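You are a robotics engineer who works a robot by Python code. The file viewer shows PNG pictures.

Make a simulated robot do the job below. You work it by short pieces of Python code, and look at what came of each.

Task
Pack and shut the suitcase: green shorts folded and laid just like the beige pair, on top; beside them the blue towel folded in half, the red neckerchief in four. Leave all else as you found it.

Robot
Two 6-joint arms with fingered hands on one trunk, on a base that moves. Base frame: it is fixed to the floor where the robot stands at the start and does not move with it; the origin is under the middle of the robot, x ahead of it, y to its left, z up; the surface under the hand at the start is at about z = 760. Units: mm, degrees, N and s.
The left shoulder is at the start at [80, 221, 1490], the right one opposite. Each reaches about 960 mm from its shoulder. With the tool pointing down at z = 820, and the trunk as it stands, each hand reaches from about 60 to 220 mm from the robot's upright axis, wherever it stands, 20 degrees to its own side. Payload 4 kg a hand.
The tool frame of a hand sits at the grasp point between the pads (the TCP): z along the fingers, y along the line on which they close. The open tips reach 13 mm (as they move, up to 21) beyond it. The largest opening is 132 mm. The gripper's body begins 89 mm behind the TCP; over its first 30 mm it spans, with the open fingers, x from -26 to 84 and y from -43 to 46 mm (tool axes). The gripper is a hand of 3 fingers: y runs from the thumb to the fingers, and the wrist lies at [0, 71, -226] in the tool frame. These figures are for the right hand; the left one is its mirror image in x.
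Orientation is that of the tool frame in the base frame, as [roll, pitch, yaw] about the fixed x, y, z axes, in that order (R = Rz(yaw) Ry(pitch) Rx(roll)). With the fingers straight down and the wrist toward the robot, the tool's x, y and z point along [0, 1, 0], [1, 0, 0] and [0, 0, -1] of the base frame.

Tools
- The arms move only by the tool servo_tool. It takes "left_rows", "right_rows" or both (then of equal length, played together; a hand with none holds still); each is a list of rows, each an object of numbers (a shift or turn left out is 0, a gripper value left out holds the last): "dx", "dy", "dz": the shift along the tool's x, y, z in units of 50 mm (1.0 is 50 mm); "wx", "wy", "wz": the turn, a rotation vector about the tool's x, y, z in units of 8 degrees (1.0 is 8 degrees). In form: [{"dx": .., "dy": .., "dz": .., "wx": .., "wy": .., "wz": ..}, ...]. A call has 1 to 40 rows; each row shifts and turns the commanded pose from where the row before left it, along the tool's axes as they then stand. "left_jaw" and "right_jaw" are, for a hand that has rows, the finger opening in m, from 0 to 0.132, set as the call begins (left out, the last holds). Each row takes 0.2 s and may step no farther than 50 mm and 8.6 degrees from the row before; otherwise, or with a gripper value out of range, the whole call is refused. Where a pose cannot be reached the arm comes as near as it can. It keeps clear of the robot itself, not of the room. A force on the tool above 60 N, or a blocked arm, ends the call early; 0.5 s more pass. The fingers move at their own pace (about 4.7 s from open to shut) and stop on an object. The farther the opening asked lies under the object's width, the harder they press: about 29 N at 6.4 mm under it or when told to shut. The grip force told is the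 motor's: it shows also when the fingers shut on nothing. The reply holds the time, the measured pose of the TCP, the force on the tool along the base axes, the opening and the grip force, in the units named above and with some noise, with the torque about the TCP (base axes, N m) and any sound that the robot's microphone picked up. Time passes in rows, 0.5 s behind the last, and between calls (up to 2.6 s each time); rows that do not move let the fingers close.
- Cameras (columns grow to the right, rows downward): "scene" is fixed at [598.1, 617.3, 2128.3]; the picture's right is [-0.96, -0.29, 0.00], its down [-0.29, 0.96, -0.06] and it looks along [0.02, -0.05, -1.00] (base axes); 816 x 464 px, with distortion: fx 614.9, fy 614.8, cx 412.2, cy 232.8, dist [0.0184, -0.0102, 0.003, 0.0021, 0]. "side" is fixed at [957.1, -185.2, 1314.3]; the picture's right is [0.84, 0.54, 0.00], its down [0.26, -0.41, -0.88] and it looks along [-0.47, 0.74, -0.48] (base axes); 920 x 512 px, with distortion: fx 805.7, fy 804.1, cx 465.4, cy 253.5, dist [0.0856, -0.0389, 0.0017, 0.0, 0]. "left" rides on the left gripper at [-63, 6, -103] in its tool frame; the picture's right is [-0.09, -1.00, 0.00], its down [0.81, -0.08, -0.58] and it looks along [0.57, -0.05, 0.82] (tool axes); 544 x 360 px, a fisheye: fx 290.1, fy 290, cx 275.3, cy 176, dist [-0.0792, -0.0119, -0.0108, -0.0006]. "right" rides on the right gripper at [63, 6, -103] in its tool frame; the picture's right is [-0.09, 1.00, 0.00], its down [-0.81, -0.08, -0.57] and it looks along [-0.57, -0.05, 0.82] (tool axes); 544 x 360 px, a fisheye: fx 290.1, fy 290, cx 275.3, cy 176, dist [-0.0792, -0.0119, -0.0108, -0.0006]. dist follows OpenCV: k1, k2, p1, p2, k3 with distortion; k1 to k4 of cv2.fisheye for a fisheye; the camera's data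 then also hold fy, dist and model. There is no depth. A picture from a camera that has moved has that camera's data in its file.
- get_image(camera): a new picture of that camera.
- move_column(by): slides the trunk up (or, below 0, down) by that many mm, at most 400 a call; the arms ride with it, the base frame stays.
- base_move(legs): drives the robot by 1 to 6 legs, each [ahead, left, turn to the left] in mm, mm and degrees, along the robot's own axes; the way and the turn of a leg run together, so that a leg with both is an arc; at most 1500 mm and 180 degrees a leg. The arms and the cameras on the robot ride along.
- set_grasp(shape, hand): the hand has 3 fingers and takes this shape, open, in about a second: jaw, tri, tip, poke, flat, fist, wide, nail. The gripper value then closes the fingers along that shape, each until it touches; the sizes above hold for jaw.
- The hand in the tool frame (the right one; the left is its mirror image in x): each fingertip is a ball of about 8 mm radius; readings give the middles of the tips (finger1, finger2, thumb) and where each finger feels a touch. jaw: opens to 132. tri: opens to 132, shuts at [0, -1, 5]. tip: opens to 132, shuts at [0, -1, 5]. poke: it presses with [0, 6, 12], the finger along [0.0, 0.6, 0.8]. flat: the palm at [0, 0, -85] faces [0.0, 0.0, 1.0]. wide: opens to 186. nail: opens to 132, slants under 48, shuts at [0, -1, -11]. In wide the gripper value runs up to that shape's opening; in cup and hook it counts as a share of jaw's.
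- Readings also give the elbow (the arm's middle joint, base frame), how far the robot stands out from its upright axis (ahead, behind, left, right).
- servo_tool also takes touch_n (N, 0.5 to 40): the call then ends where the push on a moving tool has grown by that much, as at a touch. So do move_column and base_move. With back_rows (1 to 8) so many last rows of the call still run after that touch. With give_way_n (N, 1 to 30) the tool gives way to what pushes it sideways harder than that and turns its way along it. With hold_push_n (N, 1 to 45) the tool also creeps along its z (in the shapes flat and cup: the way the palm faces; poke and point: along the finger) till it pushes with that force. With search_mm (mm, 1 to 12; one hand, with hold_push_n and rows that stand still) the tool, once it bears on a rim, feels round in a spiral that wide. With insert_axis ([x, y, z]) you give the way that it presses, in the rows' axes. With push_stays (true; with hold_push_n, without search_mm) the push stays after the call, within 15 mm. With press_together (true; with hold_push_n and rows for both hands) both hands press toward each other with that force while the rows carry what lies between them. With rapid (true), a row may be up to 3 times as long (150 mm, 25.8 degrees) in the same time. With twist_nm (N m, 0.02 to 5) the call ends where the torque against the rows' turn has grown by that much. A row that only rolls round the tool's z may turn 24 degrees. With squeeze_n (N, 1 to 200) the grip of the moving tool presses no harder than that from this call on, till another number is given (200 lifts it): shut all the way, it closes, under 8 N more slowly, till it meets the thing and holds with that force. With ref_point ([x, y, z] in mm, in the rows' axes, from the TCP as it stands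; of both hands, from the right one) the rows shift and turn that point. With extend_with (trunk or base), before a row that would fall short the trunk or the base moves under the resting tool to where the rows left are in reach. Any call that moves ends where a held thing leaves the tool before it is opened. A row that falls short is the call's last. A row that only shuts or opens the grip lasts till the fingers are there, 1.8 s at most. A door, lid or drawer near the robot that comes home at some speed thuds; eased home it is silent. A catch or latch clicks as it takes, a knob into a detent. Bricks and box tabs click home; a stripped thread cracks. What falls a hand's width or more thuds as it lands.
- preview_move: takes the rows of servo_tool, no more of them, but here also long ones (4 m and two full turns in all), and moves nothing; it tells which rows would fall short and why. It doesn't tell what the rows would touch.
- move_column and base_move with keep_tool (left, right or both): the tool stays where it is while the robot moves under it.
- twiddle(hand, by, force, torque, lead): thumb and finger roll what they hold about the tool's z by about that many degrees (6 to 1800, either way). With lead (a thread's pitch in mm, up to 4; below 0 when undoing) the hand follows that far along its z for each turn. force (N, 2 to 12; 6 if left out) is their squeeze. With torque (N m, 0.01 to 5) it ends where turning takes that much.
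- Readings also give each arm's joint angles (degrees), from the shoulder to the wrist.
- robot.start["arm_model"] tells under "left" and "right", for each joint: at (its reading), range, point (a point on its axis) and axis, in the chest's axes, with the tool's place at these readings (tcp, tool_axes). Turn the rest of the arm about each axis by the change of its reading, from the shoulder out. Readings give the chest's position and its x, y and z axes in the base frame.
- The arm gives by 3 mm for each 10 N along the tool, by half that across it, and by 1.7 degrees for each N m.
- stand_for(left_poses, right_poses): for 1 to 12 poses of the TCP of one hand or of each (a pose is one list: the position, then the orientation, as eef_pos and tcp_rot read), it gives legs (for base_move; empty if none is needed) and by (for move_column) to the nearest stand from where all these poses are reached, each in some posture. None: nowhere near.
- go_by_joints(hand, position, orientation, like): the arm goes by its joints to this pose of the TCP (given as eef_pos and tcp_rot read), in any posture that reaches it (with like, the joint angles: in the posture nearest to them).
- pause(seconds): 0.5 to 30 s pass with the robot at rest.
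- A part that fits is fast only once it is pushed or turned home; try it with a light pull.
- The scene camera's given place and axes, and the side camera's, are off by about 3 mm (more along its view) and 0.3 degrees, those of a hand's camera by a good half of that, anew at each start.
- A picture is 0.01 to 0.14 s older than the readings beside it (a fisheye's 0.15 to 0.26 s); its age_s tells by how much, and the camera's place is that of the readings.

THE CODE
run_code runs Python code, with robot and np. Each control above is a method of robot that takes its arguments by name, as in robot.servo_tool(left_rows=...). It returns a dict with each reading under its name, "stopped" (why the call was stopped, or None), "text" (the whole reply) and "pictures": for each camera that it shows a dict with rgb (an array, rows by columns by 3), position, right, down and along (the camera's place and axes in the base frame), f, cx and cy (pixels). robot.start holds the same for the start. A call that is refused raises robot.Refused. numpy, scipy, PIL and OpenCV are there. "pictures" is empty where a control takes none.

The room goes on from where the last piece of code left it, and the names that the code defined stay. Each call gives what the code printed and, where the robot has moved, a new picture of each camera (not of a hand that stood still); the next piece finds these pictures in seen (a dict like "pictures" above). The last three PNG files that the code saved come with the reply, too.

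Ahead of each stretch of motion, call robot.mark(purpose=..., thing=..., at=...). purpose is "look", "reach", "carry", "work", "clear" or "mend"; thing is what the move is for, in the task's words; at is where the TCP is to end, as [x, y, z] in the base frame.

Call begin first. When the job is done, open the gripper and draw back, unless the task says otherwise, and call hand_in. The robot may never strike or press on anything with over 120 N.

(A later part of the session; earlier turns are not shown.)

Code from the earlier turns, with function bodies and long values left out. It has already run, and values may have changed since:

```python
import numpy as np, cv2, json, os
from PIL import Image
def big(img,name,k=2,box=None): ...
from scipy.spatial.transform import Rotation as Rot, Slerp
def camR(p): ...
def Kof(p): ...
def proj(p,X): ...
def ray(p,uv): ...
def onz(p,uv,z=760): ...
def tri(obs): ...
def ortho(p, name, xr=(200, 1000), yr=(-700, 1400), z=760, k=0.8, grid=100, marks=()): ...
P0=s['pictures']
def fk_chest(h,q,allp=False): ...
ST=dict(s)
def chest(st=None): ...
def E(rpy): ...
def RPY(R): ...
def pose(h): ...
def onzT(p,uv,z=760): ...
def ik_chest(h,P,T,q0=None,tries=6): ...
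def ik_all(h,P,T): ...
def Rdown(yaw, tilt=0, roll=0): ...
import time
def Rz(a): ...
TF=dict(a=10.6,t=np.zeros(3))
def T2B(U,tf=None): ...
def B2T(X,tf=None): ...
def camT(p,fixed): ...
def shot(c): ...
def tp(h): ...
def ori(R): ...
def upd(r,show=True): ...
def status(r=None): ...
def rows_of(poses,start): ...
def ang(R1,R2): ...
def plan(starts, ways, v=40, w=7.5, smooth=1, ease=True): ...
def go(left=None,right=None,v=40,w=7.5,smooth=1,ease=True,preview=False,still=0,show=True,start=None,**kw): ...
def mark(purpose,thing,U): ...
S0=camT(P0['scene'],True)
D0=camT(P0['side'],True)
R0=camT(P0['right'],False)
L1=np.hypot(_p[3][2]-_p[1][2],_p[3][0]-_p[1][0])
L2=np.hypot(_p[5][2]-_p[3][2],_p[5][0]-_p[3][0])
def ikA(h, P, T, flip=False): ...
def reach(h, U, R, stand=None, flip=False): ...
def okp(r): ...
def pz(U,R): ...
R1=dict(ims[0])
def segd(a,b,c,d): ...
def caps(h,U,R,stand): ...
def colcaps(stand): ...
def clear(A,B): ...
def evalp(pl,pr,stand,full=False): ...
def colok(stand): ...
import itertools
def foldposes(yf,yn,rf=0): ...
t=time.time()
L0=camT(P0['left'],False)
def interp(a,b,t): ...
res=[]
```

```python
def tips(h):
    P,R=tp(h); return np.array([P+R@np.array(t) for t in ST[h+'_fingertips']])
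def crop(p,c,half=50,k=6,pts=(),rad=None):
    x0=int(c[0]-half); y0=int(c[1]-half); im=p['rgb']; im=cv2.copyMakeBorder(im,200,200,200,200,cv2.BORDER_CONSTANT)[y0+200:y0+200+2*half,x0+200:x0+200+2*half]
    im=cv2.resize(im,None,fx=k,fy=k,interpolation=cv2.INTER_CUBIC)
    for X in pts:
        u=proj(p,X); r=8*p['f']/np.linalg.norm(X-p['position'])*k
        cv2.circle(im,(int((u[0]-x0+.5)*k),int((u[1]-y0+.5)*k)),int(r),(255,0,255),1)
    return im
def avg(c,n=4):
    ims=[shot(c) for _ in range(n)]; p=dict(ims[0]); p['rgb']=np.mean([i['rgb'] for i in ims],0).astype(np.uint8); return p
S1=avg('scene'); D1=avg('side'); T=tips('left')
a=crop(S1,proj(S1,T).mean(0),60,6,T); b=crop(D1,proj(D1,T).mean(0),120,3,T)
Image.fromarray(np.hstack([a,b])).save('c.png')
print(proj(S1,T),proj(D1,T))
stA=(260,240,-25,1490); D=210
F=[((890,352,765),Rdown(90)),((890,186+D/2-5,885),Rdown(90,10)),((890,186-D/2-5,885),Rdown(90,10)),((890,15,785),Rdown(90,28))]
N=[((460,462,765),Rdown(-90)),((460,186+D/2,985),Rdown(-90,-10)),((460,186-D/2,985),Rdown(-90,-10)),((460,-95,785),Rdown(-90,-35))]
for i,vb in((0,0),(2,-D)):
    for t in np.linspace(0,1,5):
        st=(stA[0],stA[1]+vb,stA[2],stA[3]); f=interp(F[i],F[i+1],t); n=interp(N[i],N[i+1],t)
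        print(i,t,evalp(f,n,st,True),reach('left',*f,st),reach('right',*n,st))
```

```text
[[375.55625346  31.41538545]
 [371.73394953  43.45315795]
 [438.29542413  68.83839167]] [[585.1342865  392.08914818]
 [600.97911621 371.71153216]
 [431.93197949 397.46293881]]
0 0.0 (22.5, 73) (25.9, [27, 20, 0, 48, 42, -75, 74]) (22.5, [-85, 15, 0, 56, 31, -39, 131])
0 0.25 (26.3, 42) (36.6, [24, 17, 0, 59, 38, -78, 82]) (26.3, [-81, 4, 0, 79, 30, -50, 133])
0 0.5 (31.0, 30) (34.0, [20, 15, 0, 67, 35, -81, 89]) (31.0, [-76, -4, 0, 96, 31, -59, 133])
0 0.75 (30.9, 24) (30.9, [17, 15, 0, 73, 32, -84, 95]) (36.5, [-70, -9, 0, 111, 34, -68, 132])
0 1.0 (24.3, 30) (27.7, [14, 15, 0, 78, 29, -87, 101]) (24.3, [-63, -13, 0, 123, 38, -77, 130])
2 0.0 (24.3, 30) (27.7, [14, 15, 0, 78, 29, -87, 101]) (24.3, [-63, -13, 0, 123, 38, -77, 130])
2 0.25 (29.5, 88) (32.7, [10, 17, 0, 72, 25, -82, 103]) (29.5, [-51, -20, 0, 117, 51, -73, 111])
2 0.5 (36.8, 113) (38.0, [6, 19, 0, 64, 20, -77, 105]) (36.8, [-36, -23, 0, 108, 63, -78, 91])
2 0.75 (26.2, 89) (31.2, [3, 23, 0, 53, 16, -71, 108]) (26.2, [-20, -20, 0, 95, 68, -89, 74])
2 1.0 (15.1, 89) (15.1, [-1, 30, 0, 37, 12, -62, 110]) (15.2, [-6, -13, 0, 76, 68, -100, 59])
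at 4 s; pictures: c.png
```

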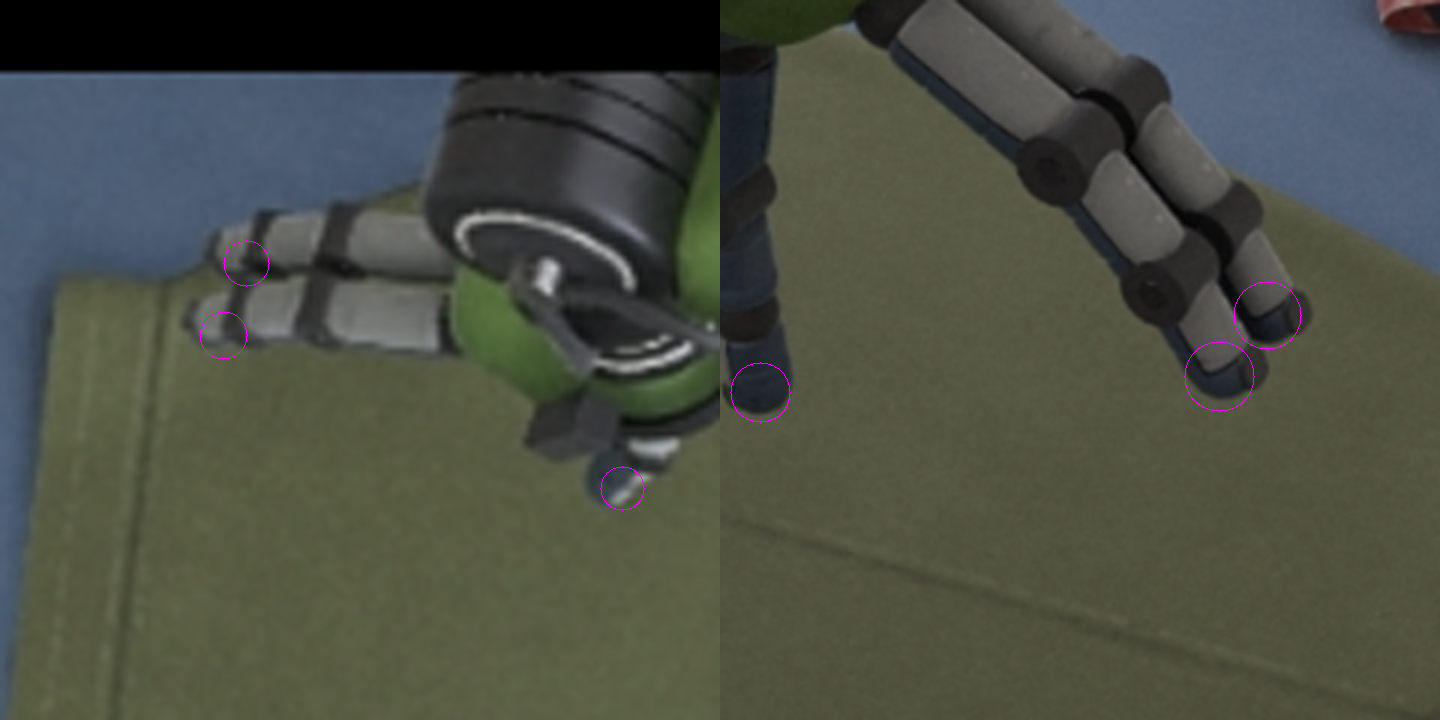

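```python
OFF={'scene':(-1.8,-2.2),'side':(2.0,-2.3)}
def shot(c):
    r=robot.get_image(camera=c); p=r['pictures'][c] if 'pictures' in r else r
    q=camT(p,c in('scene','side'))
    if c in OFF: q['cx']+=OFF[c][0]; q['cy']+=OFF[c][1]
    return q
def nowstand():
    b=ST['robot x, y, heading']; c=B2T([b[0],b[1],0]); return (c[0],c[1],b[2]-TF['a'],ST['chest position'][2])
def rel(p,st):
    n=nowstand(); Q=Rz(n[2]-st[2])
    return (Q@(np.array(p[0],float)-np.array([st[0],st[1],st[3]]))+np.array([n[0],n[1],n[3]]),Q@p[1])
def leg_to(u,v,hd=None):
    n=nowstand(); d=Rz(-n[2])@np.array([u-n[0],v-n[1],0]); a=0 if hd is None else hd-n[2]
    if abs(a)>0.05:
        t=np.radians(a); V=np.array([[np.sin(t),-(1-np.cos(t))],[1-np.cos(t),np.sin(t)]])/t; d=np.linalg.solve(V,d[:2])
    return [float(round(d[0],1)),float(round(d[1],1)),float(round(a,1))]
S1=avg('scene')
print(onz(S1,[(344.5,34.5),(324.5,206),(534,282),(545,157.5),(549.5,126.5),(561,5),(464,133.5)],763))
stB=(stA[0],stA[1]-D,stA[2],stA[3])
preL=((885,357,850),Rdown(90)); preR=((457,467,850),Rdown(-90))
print(rel(preL,stA)[0],rel(preR,stA)[0])
WL=[((680,200,930),Rdown(45,20)),rel(preL,stA),rel(F[0],stA),rel(F[1],stA),rel(F[3],stB)]
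WR=[((420,-100,930),Rdown(-90,0,20)),rel(preR,stA),rel(N[0],stA),rel(N[1],stA),rel(N[3],stB)]
r=go(left=WL,right=WR,preview=True)
print(leg_to(*stA[:3]))
```

```text
[[ 907.7   -5.   763. ]
 [ 906.3  387.6  763. ]
 [ 426.1  503.9  763. ]
 [ 429.1  225.   763. ]
 [ 426.   154.1  763. ]
 [ 427.9 -126.1  763. ]
 [ 614.5  190.9  763. ]]
[579.42411241 272.03068528 849.4       ] [137.51463186 272.1355613  849.4       ]
39 rows: every row is in reach
left fingertips at the last pose, as now bent (base frame): [[561.0, 323.0, 815.0], [539.0, 313.0, 815.0], [606.0, 199.0, 746.0]]
right fingertips at the last pose, as now bent (base frame): [[271.0, -73.0, 739.0], [249.0, -83.0, 739.0], [209.0, 32.0, 825.0]]
[172.6, 304.7, -14.4]
at 4 s; pictures: scene, side
```

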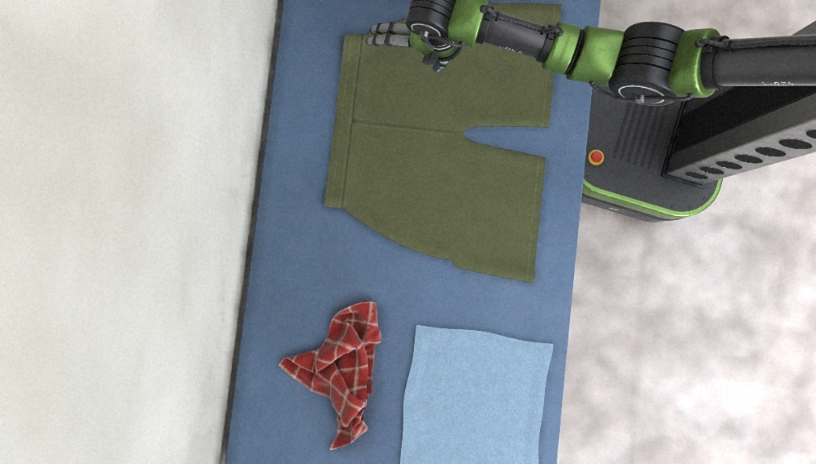

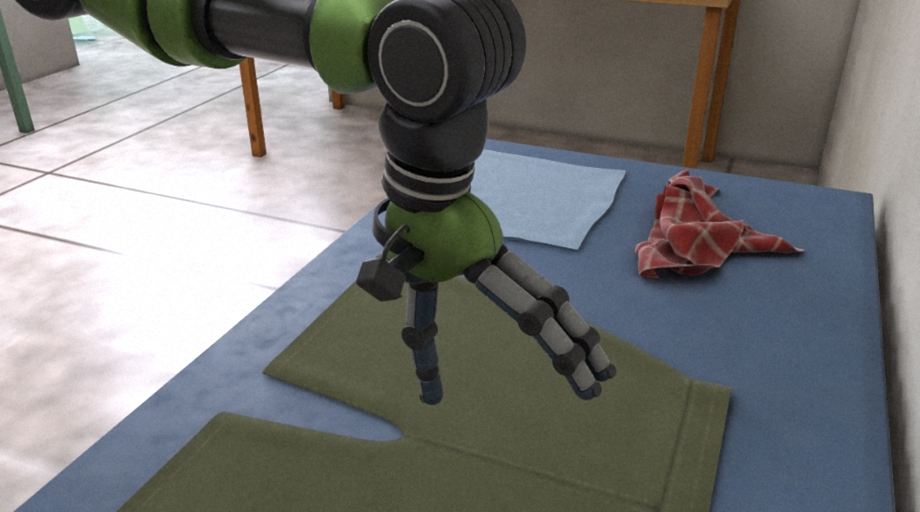

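```python
mark('reach','green shorts, left edge',preL[0])
go(left=WL[:2],right=WR[:2],left_jaw=0.045,right_jaw=0.045,show=False)
r=upd(robot.base_move(legs=[leg_to(*stA[:3])]))
print(ST['left_fingertips'],ST['right_fingertips'])
```

```text
left [880.8 357.3 850.2] yaw,z 89.9 [ 0.  0. -1.] F [0.3, 0.0, -0.6] w 44.1 gf 0.1 q [28, 13, 0, 74, 40, -90, 86]
  right [451.4 465.2 850.2] yaw,z -89.8 [ 0. -0. -1.] F [0.1, 0.3, -0.4] w 45.1 gf 0.1 q [-86, 11, 0, 77, 23, -54, 143]
  t 13.4 base [253.5 234.9] -24.8 chest z 1489.4
[[-12.7, 29.9, 5.2], [12.2, 30.8, 4.1], [-0.8, -30.6, 4.5]] [[12.3, 30.0, 5.1], [-12.2, 29.7, 4.9], [0.0, -30.8, 3.6]]
at 13 s; pictures: scene, right, left, side
```

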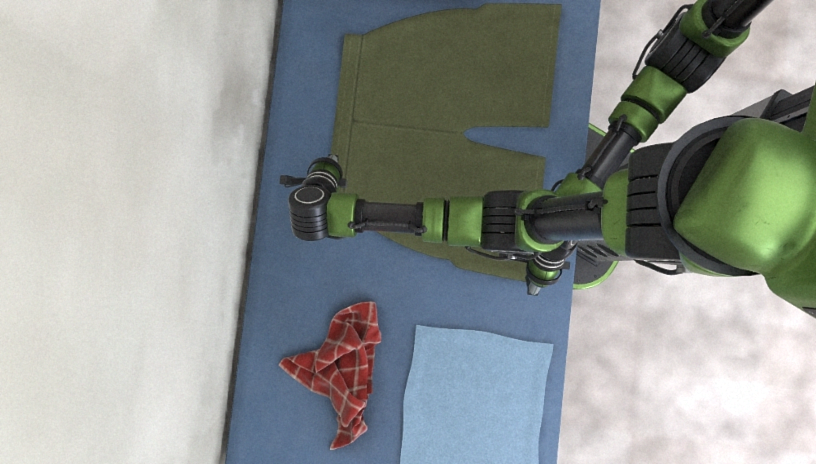

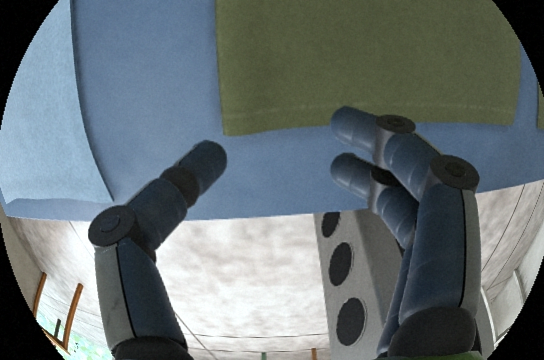

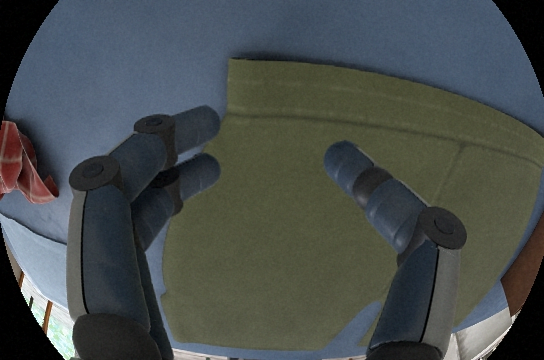

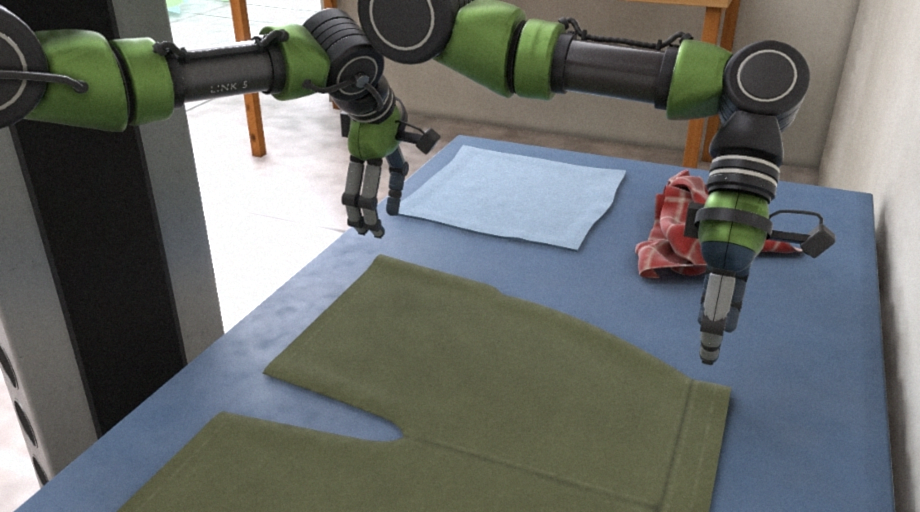

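```python
L=avg('left',3); R=avg('right',3); Dd=avg('side',3)
print('waist corner',onz(L,[(229,58),(227,115)],765),'seam',onz(L,[(463,143)],765))
print('hem corner',onz(R,[(223,134),(516,125),(216,5)],763),'towel corner',onz(R,[(113,202)],762))
TL=tips('left'); TR=tips('right')
a=crop(Dd,proj(Dd,TL).mean(0),60,6,TL); b=crop(Dd,proj(Dd,TR).mean(0),60,6,TR)
Image.fromarray(np.hstack([a,b])).save('c.png')
ortho(L,'o1.png',xr=(750,1000),yr=(200,480),z=765,k=3,grid=20)
ortho(R,'o2.png',xr=(330,580),yr=(330,660),z=763,k=3,grid=20)
```

```text
waist corner [[905.1 388.9 765. ]
 [863.1 388.8 765. ]] seam [[865.3 186.7 765. ]]
hem corner [[423.3 507.4 763. ]
 [425.1 216.2 763. ]
 [519.4 498.4 763. ]] towel corner [[363.9 638.  762. ]]
at 13 s; pictures: c.png, o1.png, o2.png
```

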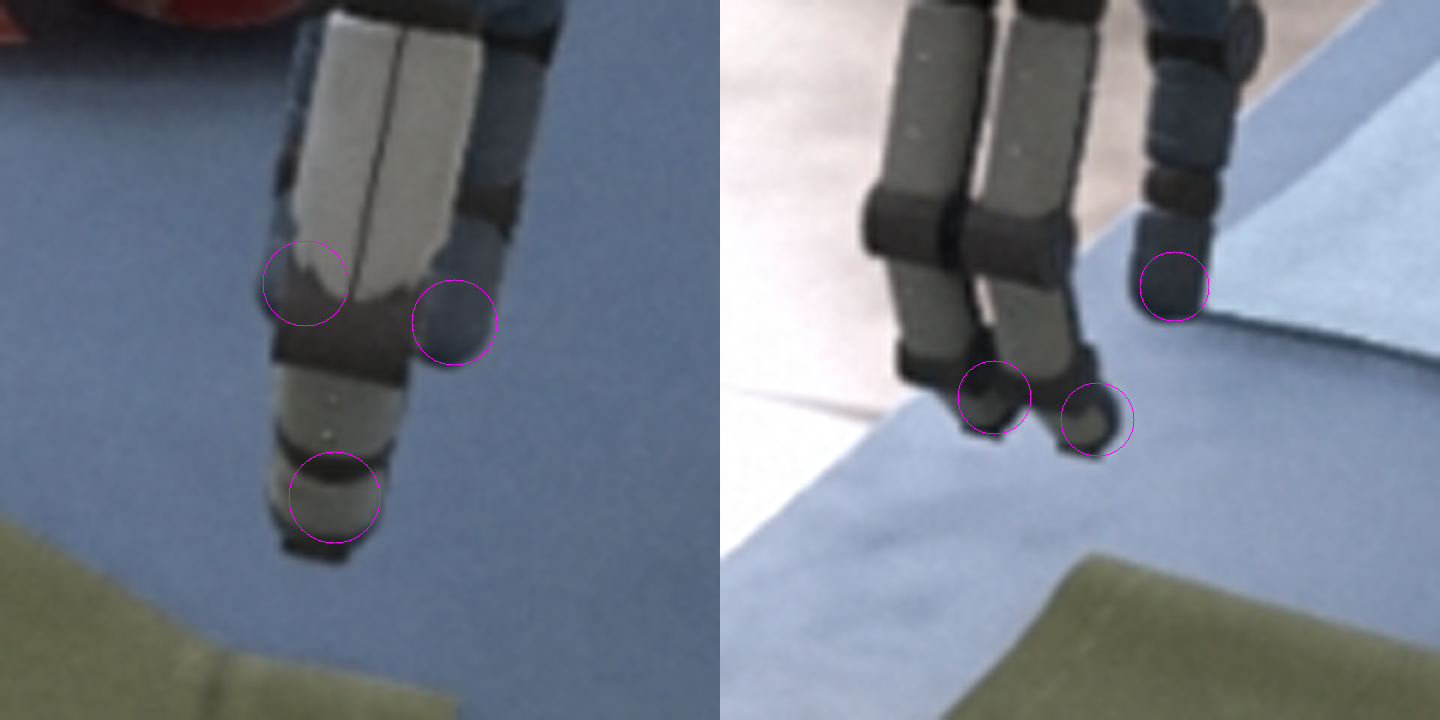

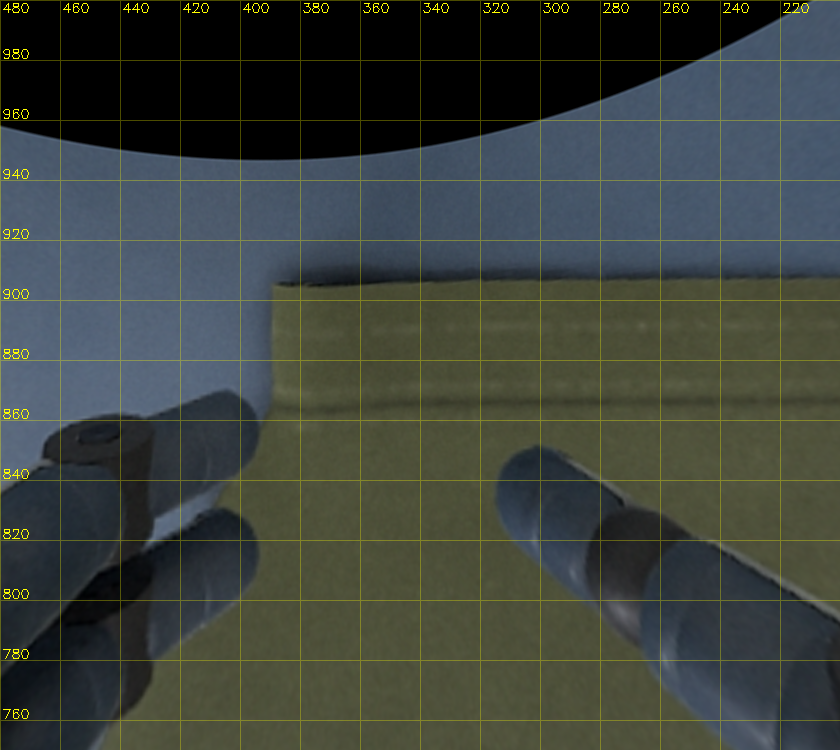

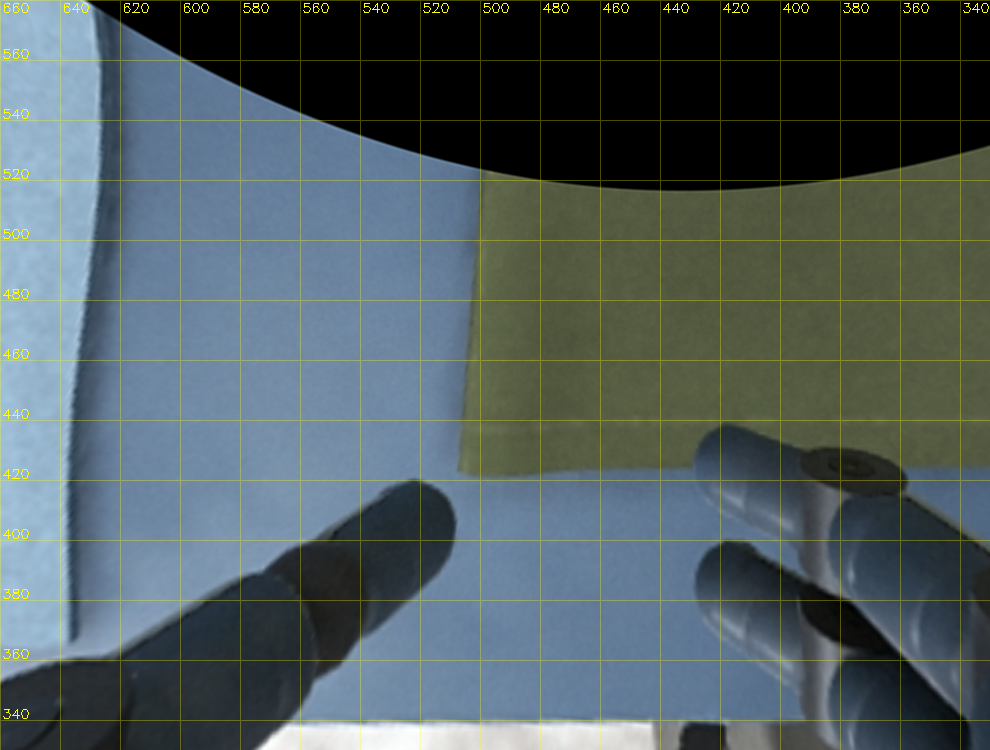

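```python
mark('reach','green shorts, left edge',(878,353,776))
go(left=[((878,353,815),Rdown(90)),((878,353,790),None)],right=[((455,467,815),Rdown(-90)),((455,467,790),None)],v=25,show=False)
Z=[{'dx':0.0}]
r=upd(robot.servo_tool(left_rows=Z*7,right_rows=Z*7,hold_push_n=7))
print(r['text'])
```

```text
left [878.7 352.9 776.5] yaw,z 90.0 [ 0.01 -0.   -1.  ] F [-0.8, 0.8, 9.3] w 44.1 gf 0.1 q [28, 17, 0, 56, 41, -78, 76]
  right [455.7 467.3 776.6] yaw,z -89.9 [ 0.   -0.01 -1.  ] F [-0.9, -2.6, 10.8] w 44.8 gf 0.1 q [-86, 16, 0, 57, 29, -41, 134]
   > left joints allow a turn about the tool's z of: [80.0, -80.0]
   > right joints allow a turn about the tool's z of: [20.0, -70.0]
  t 16.7 base [253.4 234.8] -24.8 chest z 1489.5
time_s: 16.7
left_eef_pos: [798.8, 508.5, 776.5]
left_tcp_rot: [-180.0, 0.3, -169.4]
left_contact_force: [-0.8, 0.8, 9.3]
left_mean force: [-0.51, 0.51, 3.35]
left_moment: [-0.22, -0.01, 0.05]
left_gripper_width: 44.1
left_gripper_force: 0.1
left_shape: jaw
left_fingertips: [[-12.7, 29.9, 5.2], [12.2, 30.8, 4.1], [-0.8, -30.6, 4.5]]
left_joint angles: [27.5, 16.8, 0.0, 55.7, 41.1, -78.1, 76.4]
left_elbow: [478.0, 506.0, 1142.0]
right_eef_pos: [362.0, 543.2, 776.6]
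right_tcp_rot: [179.7, 0.0, 10.7]
right_contact_force: [-0.9, -2.6, 10.8]
right_mean force: [-0.39, -0.88, 4.13]
right_moment: [-0.28, -0.06, -0.03]
right_gripper_width: 44.8
right_gripper_force: 0.1
right_shape: jaw
right_fingertips: [[12.4, 30.8, 4.7], [-11.9, 31.4, 4.9], [0.0, -30.8, 3.6]]
right_joint angles: [-85.5, 15.6, 0.0, 57.4, 28.8, -40.9, 133.8]
right_elbow: [273.0, 175.0, 1139.0]
left joints allow a turn about the tool's z of: [80.0, -80.0]
right joints allow a turn about the tool's z of: [20.0, -70.0]
trunk travel left (down, up): [-742.0, 98.0]
robot x, y, heading: [205.9, 277.4, -14.2]
stands out: [600.0, 290.0, 500.0, 300.0]
chest position: [205.5, 279.2, 1489.5]
chest axes: [[0.9689, -0.2475, -0.0001], [0.2475, 0.9689, -0.0002], [0.0002, 0.0002, 1.0]]
at 17 s; pictures: scene, right, left, side
```

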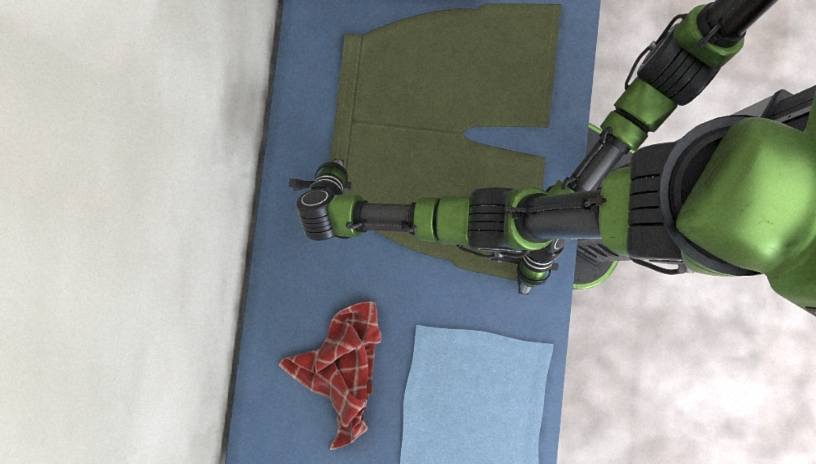

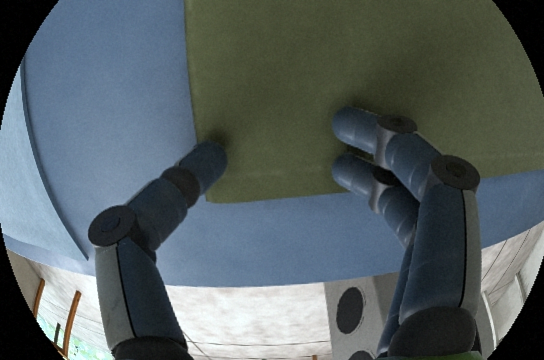

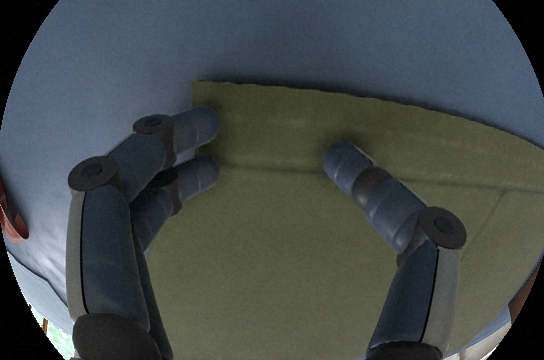

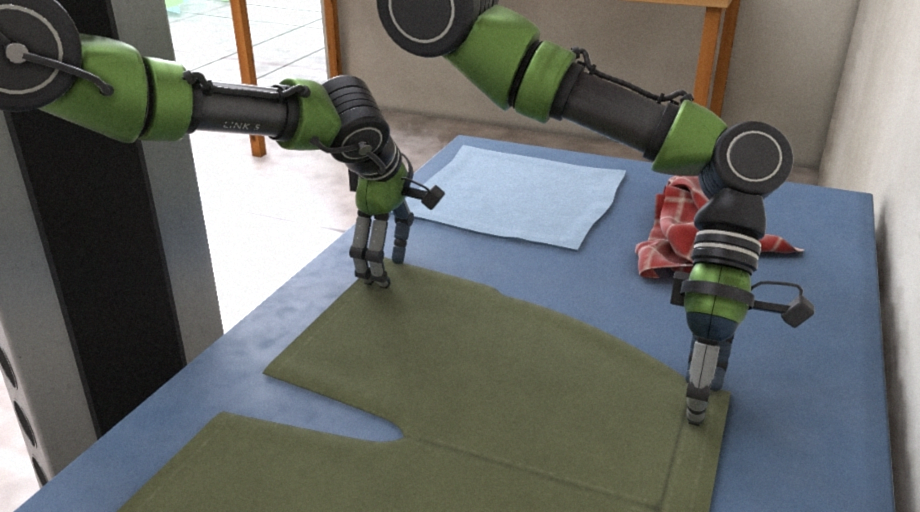

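```python
mark('work','green shorts, pinch the left edge',(878,336,776))
r=upd(robot.servo_tool(left_rows=[{'dy':-0.048}]*7+Z*4,right_rows=[{'dy':0.048}]*7+Z*4,left_jaw=0.0,right_jaw=0.0,hold_push_n=7))
print(ST['left_fingertips'],ST['right_fingertips'])
def hands(n=1,k=2,name='h.png'):
    a=[cv2.resize(avg(c,n)['rgb'],None,fx=k,fy=k,interpolation=cv2.INTER_CUBIC)[:,int(100*k):int(450*k)] for c in('left','right')]
    a=np.hstack(a).astype(float); Image.fromarray(np.clip(255*(a/255)**0.7,0,255).astype(np.uint8)).save(name)
hands(2)
```

```text
left [878.5 336.7 776.6] yaw,z 89.9 [ 0.  0. -1.] F [-2.5, 0.0, 5.7] w 3.1 gf 29.1 q [25, 16, 0, 56, 41, -77, 78]
  right [456.8 451.  777. ] yaw,z -89.8 [-0.  0. -1.] F [0.8, 0.6, 3.8] w 4.5 gf 28.7 q [-84, 13, 0, 62, 29, -42, 133]
   > left joints allow a turn about the tool's z of: [80.0, -70.0]
   > right joints allow a turn about the tool's z of: [20.0, -80.0]
  t 19.5 base [253.4 234.9] -24.8 chest z 1489.3
[[-11.9, 6.2, 4.6], [11.7, 6.1, 4.8], [-0.1, -11.6, 3.2]] [[11.6, 4.4, 2.6], [-12.2, 3.7, 3.4], [-0.3, -9.0, 1.2]]
at 20 s; pictures: scene, right, left, side, h.png
```

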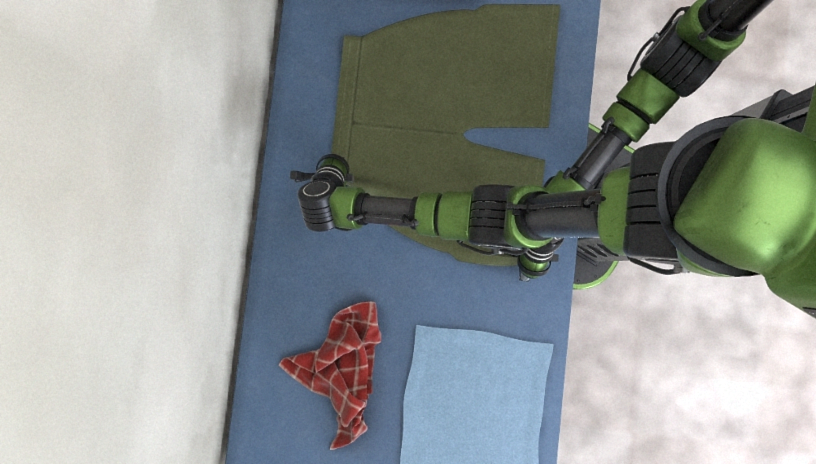

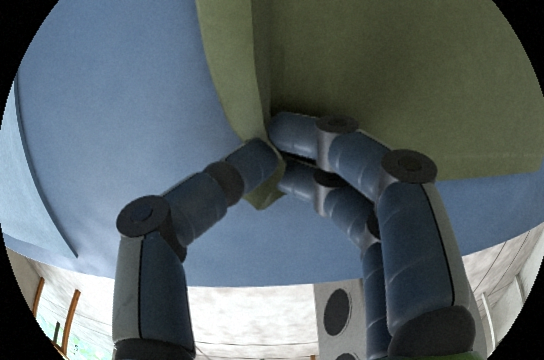

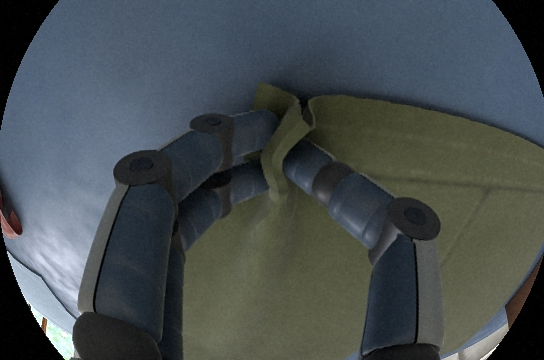

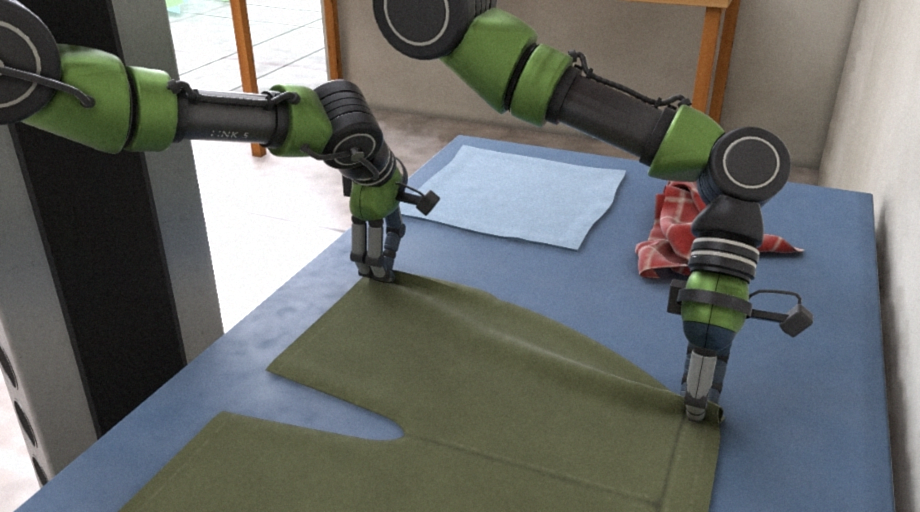

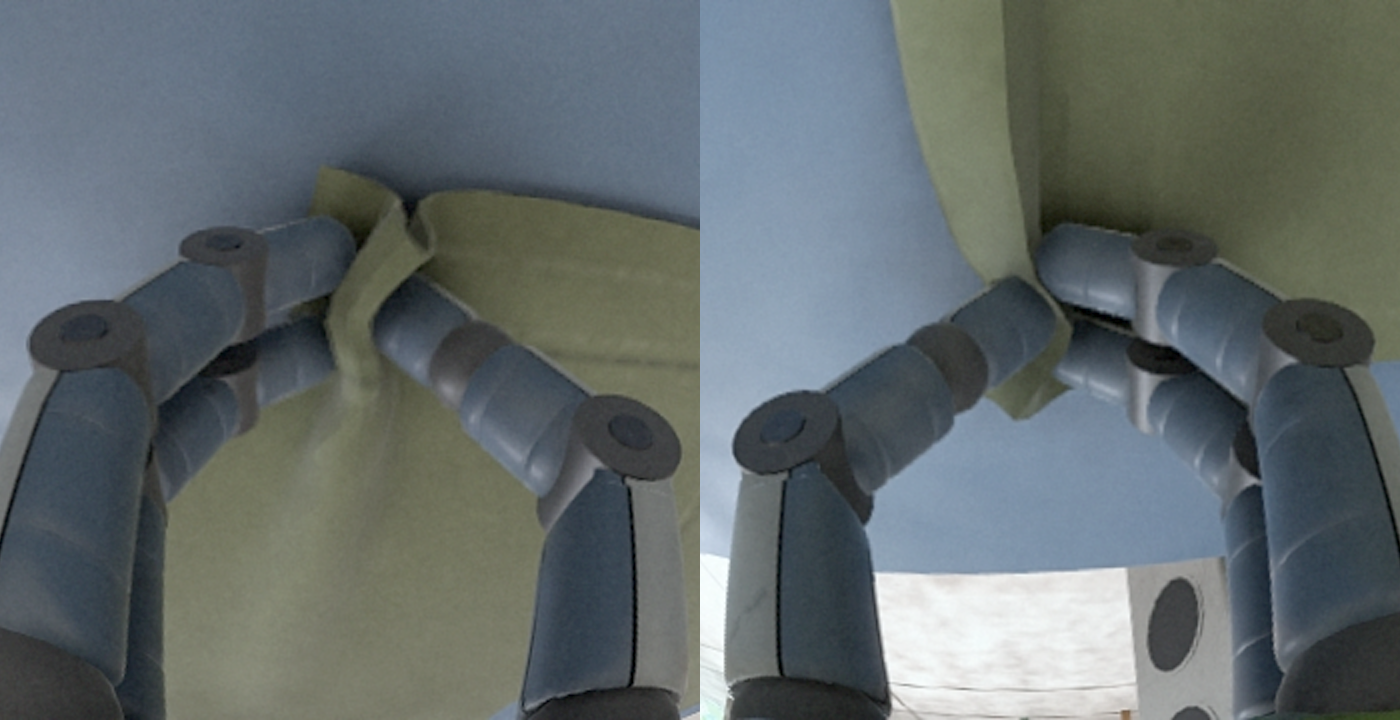

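```python
mark('work','green shorts, fold left half over',(878,290,875))
go(left=[((878,326,820),Rdown(90,3)),((878,290,876),Rdown(90,10))],right=[((457,410,885),Rdown(-90,-4)),((457,300,985),Rdown(-90,-10))],v=22)
```

```text
left [877.6 289.7 873.6] yaw,z 90.1 [-0.    0.17 -0.99] F [-1.6, -0.5, -0.5] w 3.5 gf 29.0 q [15, 13, 0, 80, 30, -87, 100]
  right [455.3 299.8 983. ] yaw,z -90.3 [-0.    0.18 -0.98] F [1.1, 0.1, -0.7] w 4.2 gf 28.9 q [-65, -13, 0, 122, 37, -75, 132]
   > left joints allow a turn about the tool's z of: [50.0, -60.0]
   > right joints allow a turn about the tool's z of: [30.0, -40.0]
  t 23.1 base [253.4 234.8] -24.8 chest z 1489.4
at 23 s; pictures: scene, right, left, side
```

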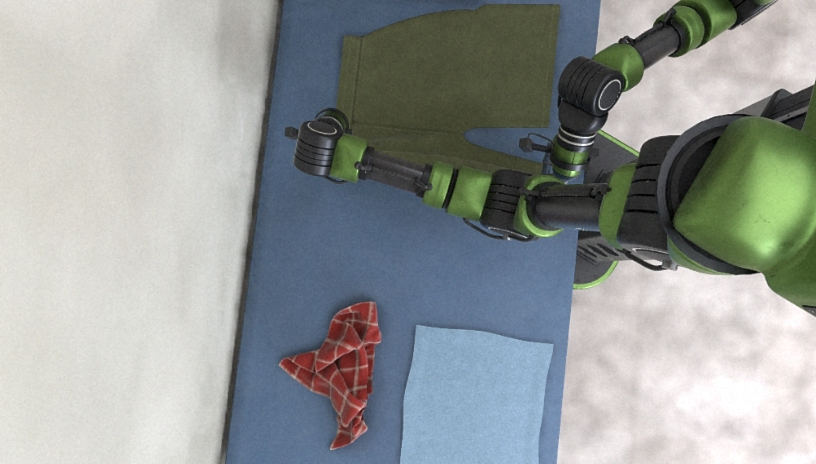

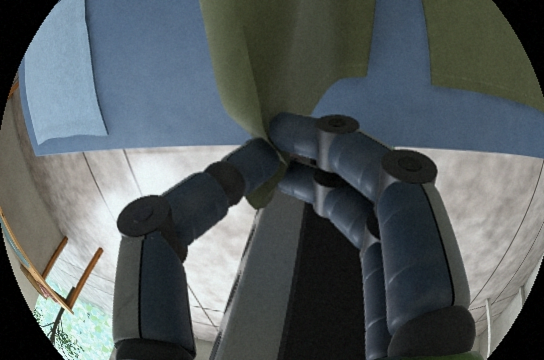

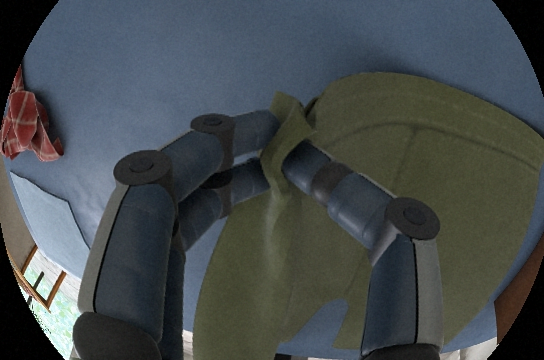

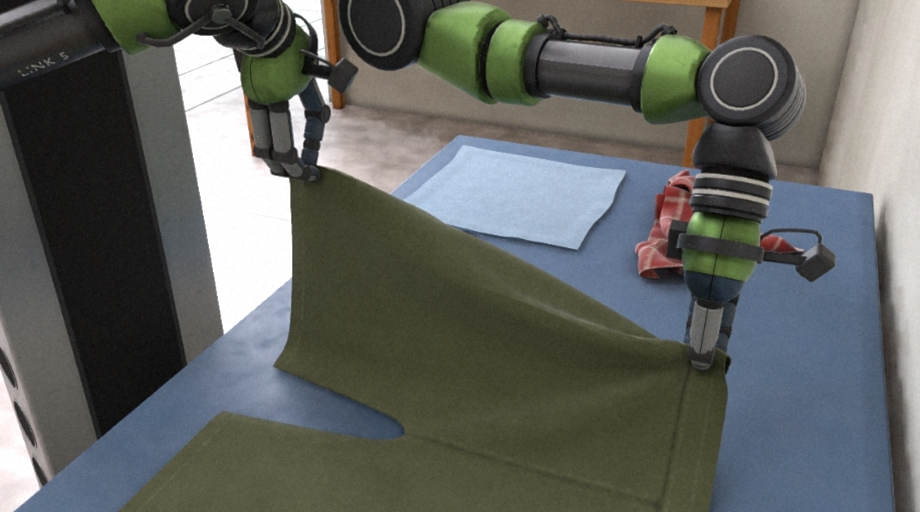

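```python
mark('work','green shorts, fold left half over',(878,85,875))
n=nowstand()
r=upd(robot.base_move(legs=[leg_to(n[0],n[1]-205)]))
```

```text
left [878.6  86.8 874. ] yaw,z 90.6 [-0.    0.17 -0.99] F [-1.6, 0.0, -0.3] w 3.5 gf 29.4 q [15, 13, 0, 80, 30, -87, 100]
  right [455.9  92.9 982.5] yaw,z -89.8 [-0.    0.17 -0.98] F [1.0, -0.4, -0.5] w 4.2 gf 28.8 q [-65, -13, 0, 122, 37, -75, 132]
  t 25.9 base [258.5  28.7] -24.7 chest z 1489.4
at 26 s; pictures: scene, right, left, side
```

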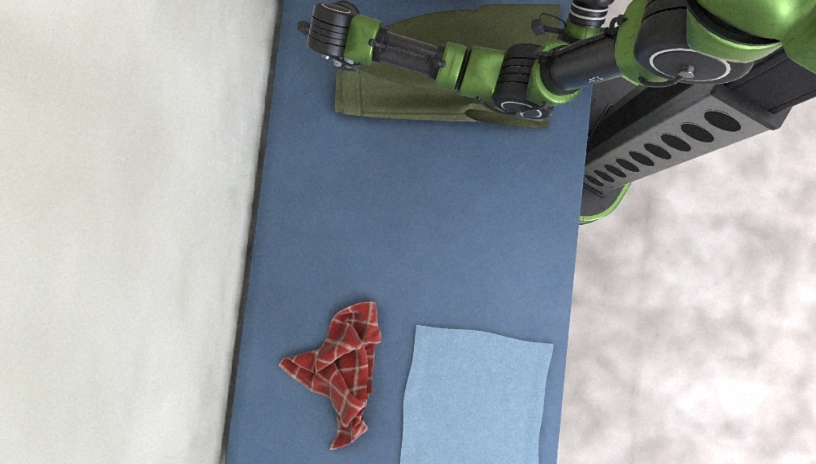

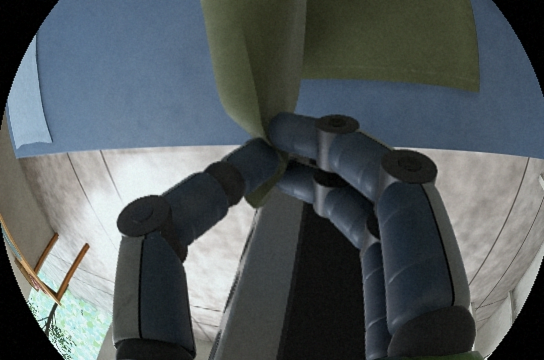

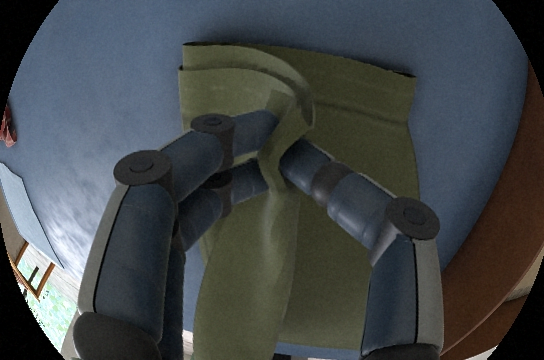

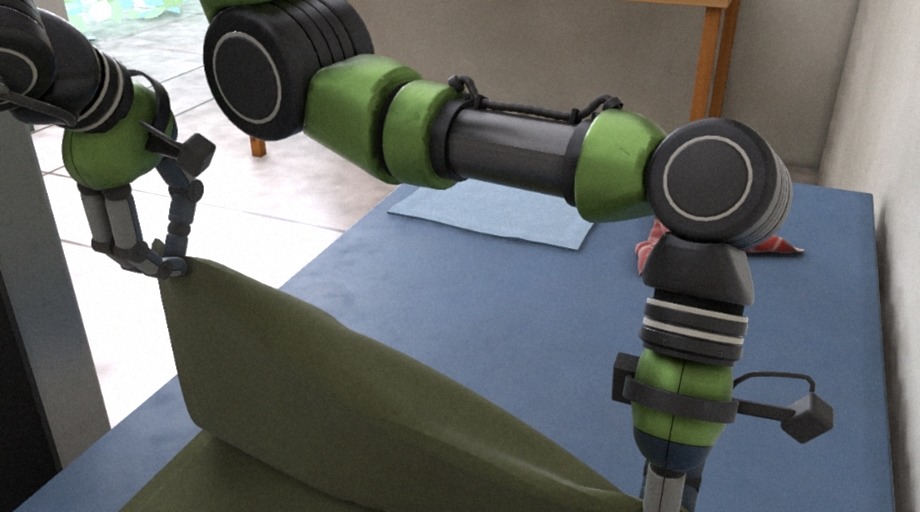

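```python
L=avg('left',3); R=avg('right',3); S=avg('scene',3)
ortho(L,'o1.png',xr=(700,1000),yr=(-160,260),z=765,k=3,grid=20)
ortho(R,'o2.png',xr=(330,630),yr=(-160,260),z=764,k=3,grid=20)
ortho(S,'o3.png',xr=(380,980),yr=(-160,260),z=764,k=2,grid=50)
```

```text
at 26 s; pictures: o1.png, o2.png, o3.png
```

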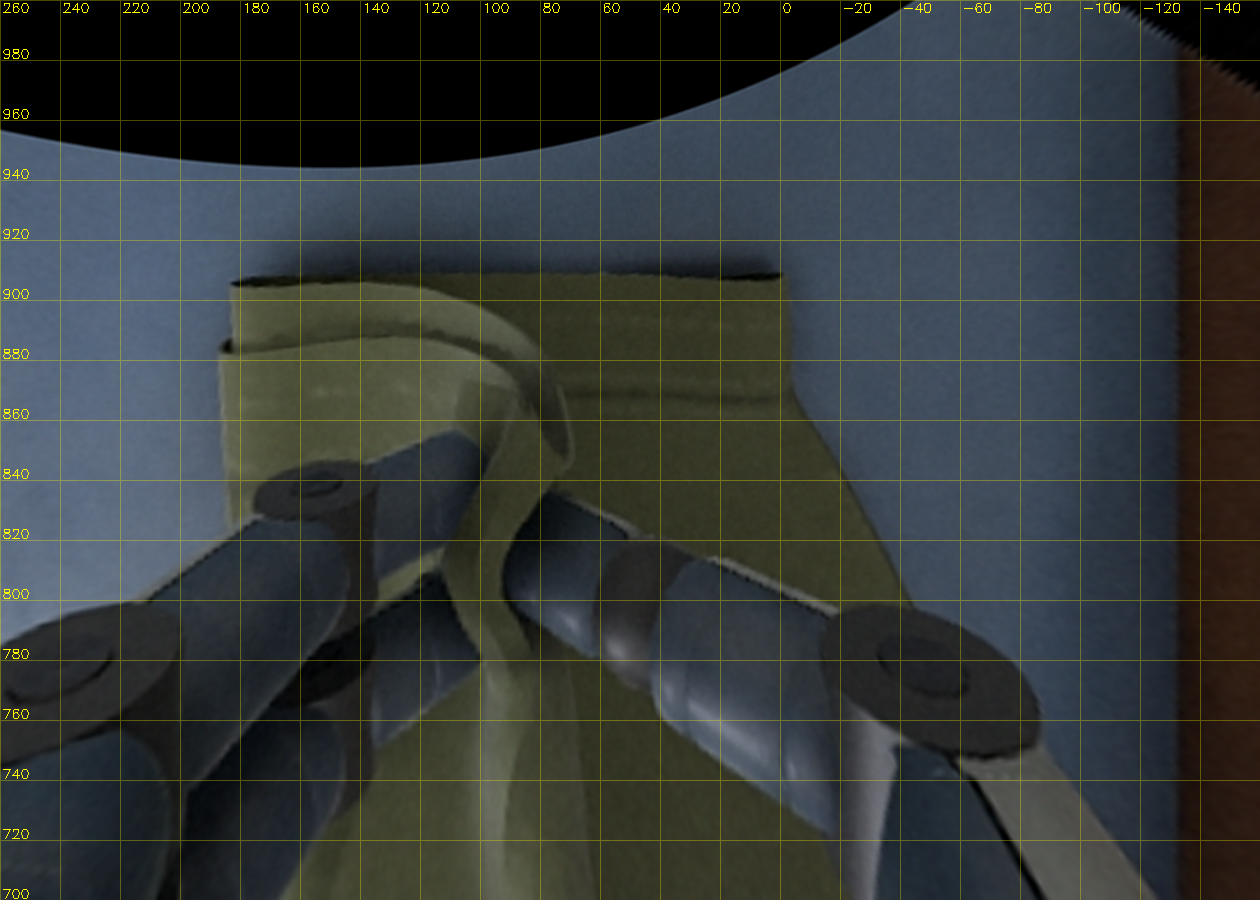

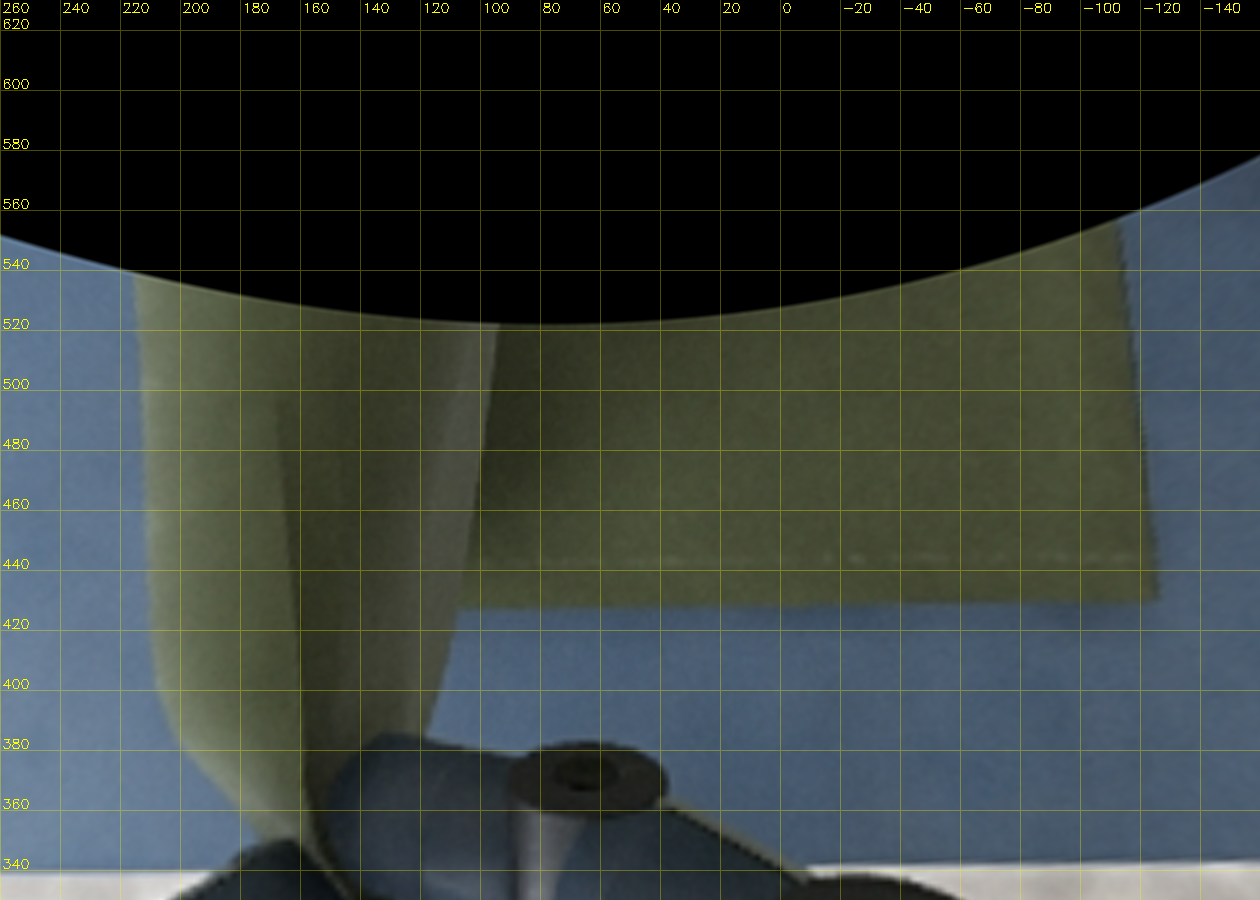

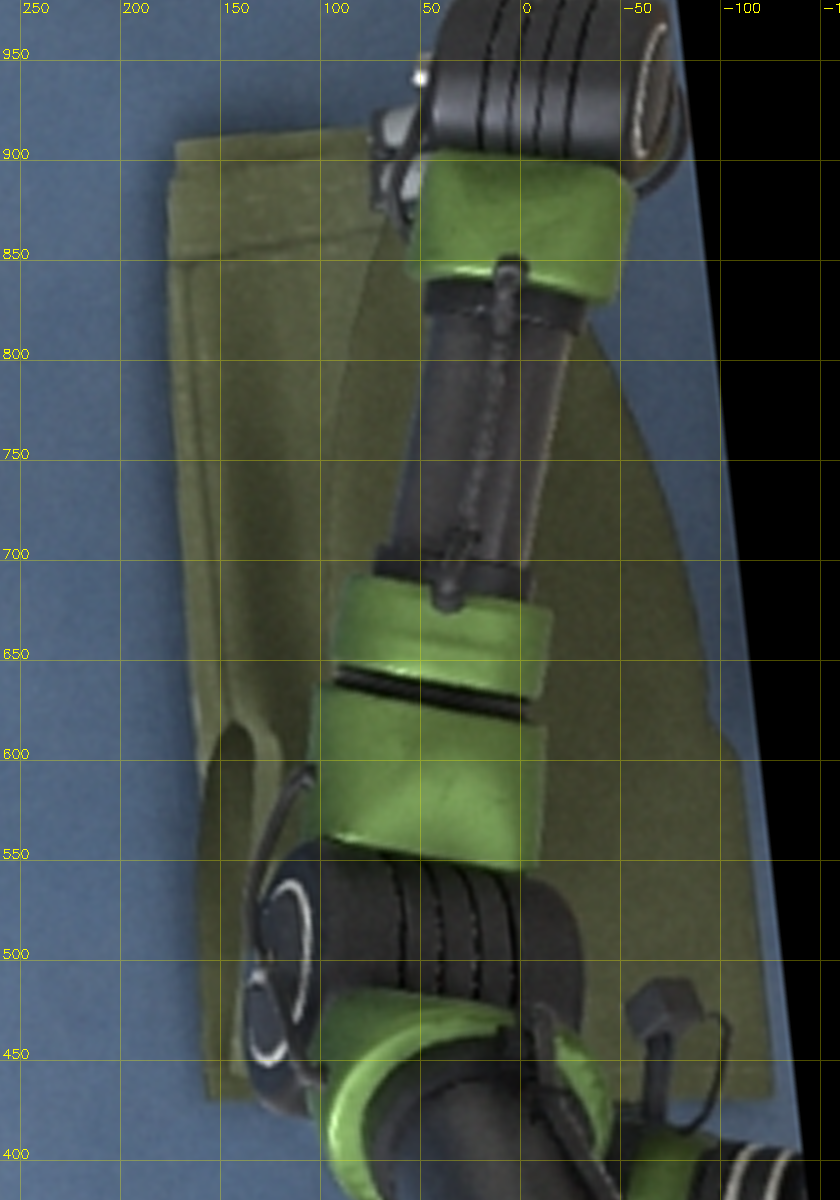

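```python
def onu(p,uv,u):
    r=ray(p,uv); t=(u-p['position'][0])/r[:,0]; return np.round(p['position']+r*t[:,None],1)
def onv(p,uv,v):
    r=ray(p,uv); t=(v-p['position'][1])/r[:,1]; return np.round(p['position']+r*t[:,None],1)
Dd=avg('side',4)
def gam(im,g=0.6): return np.clip(255*(im/255.)**g,0,255).astype(np.uint8)
big(gam(Dd['rgb']),'d.png',3,(60,220,560,512))
print(onu(Dd,[(159,275),(175,370),(190,418),(203,429)],428))
print(onz(Dd,[(203,429)],765))
```

```text
[[428.  104.9 954.3]
 [428.  100.3 855. ]
 [428.  106.3 793.4]
 [428.  119.7 768.7]]
[[424.8 122.9 765. ]]
at 26 s; pictures: d.png
```

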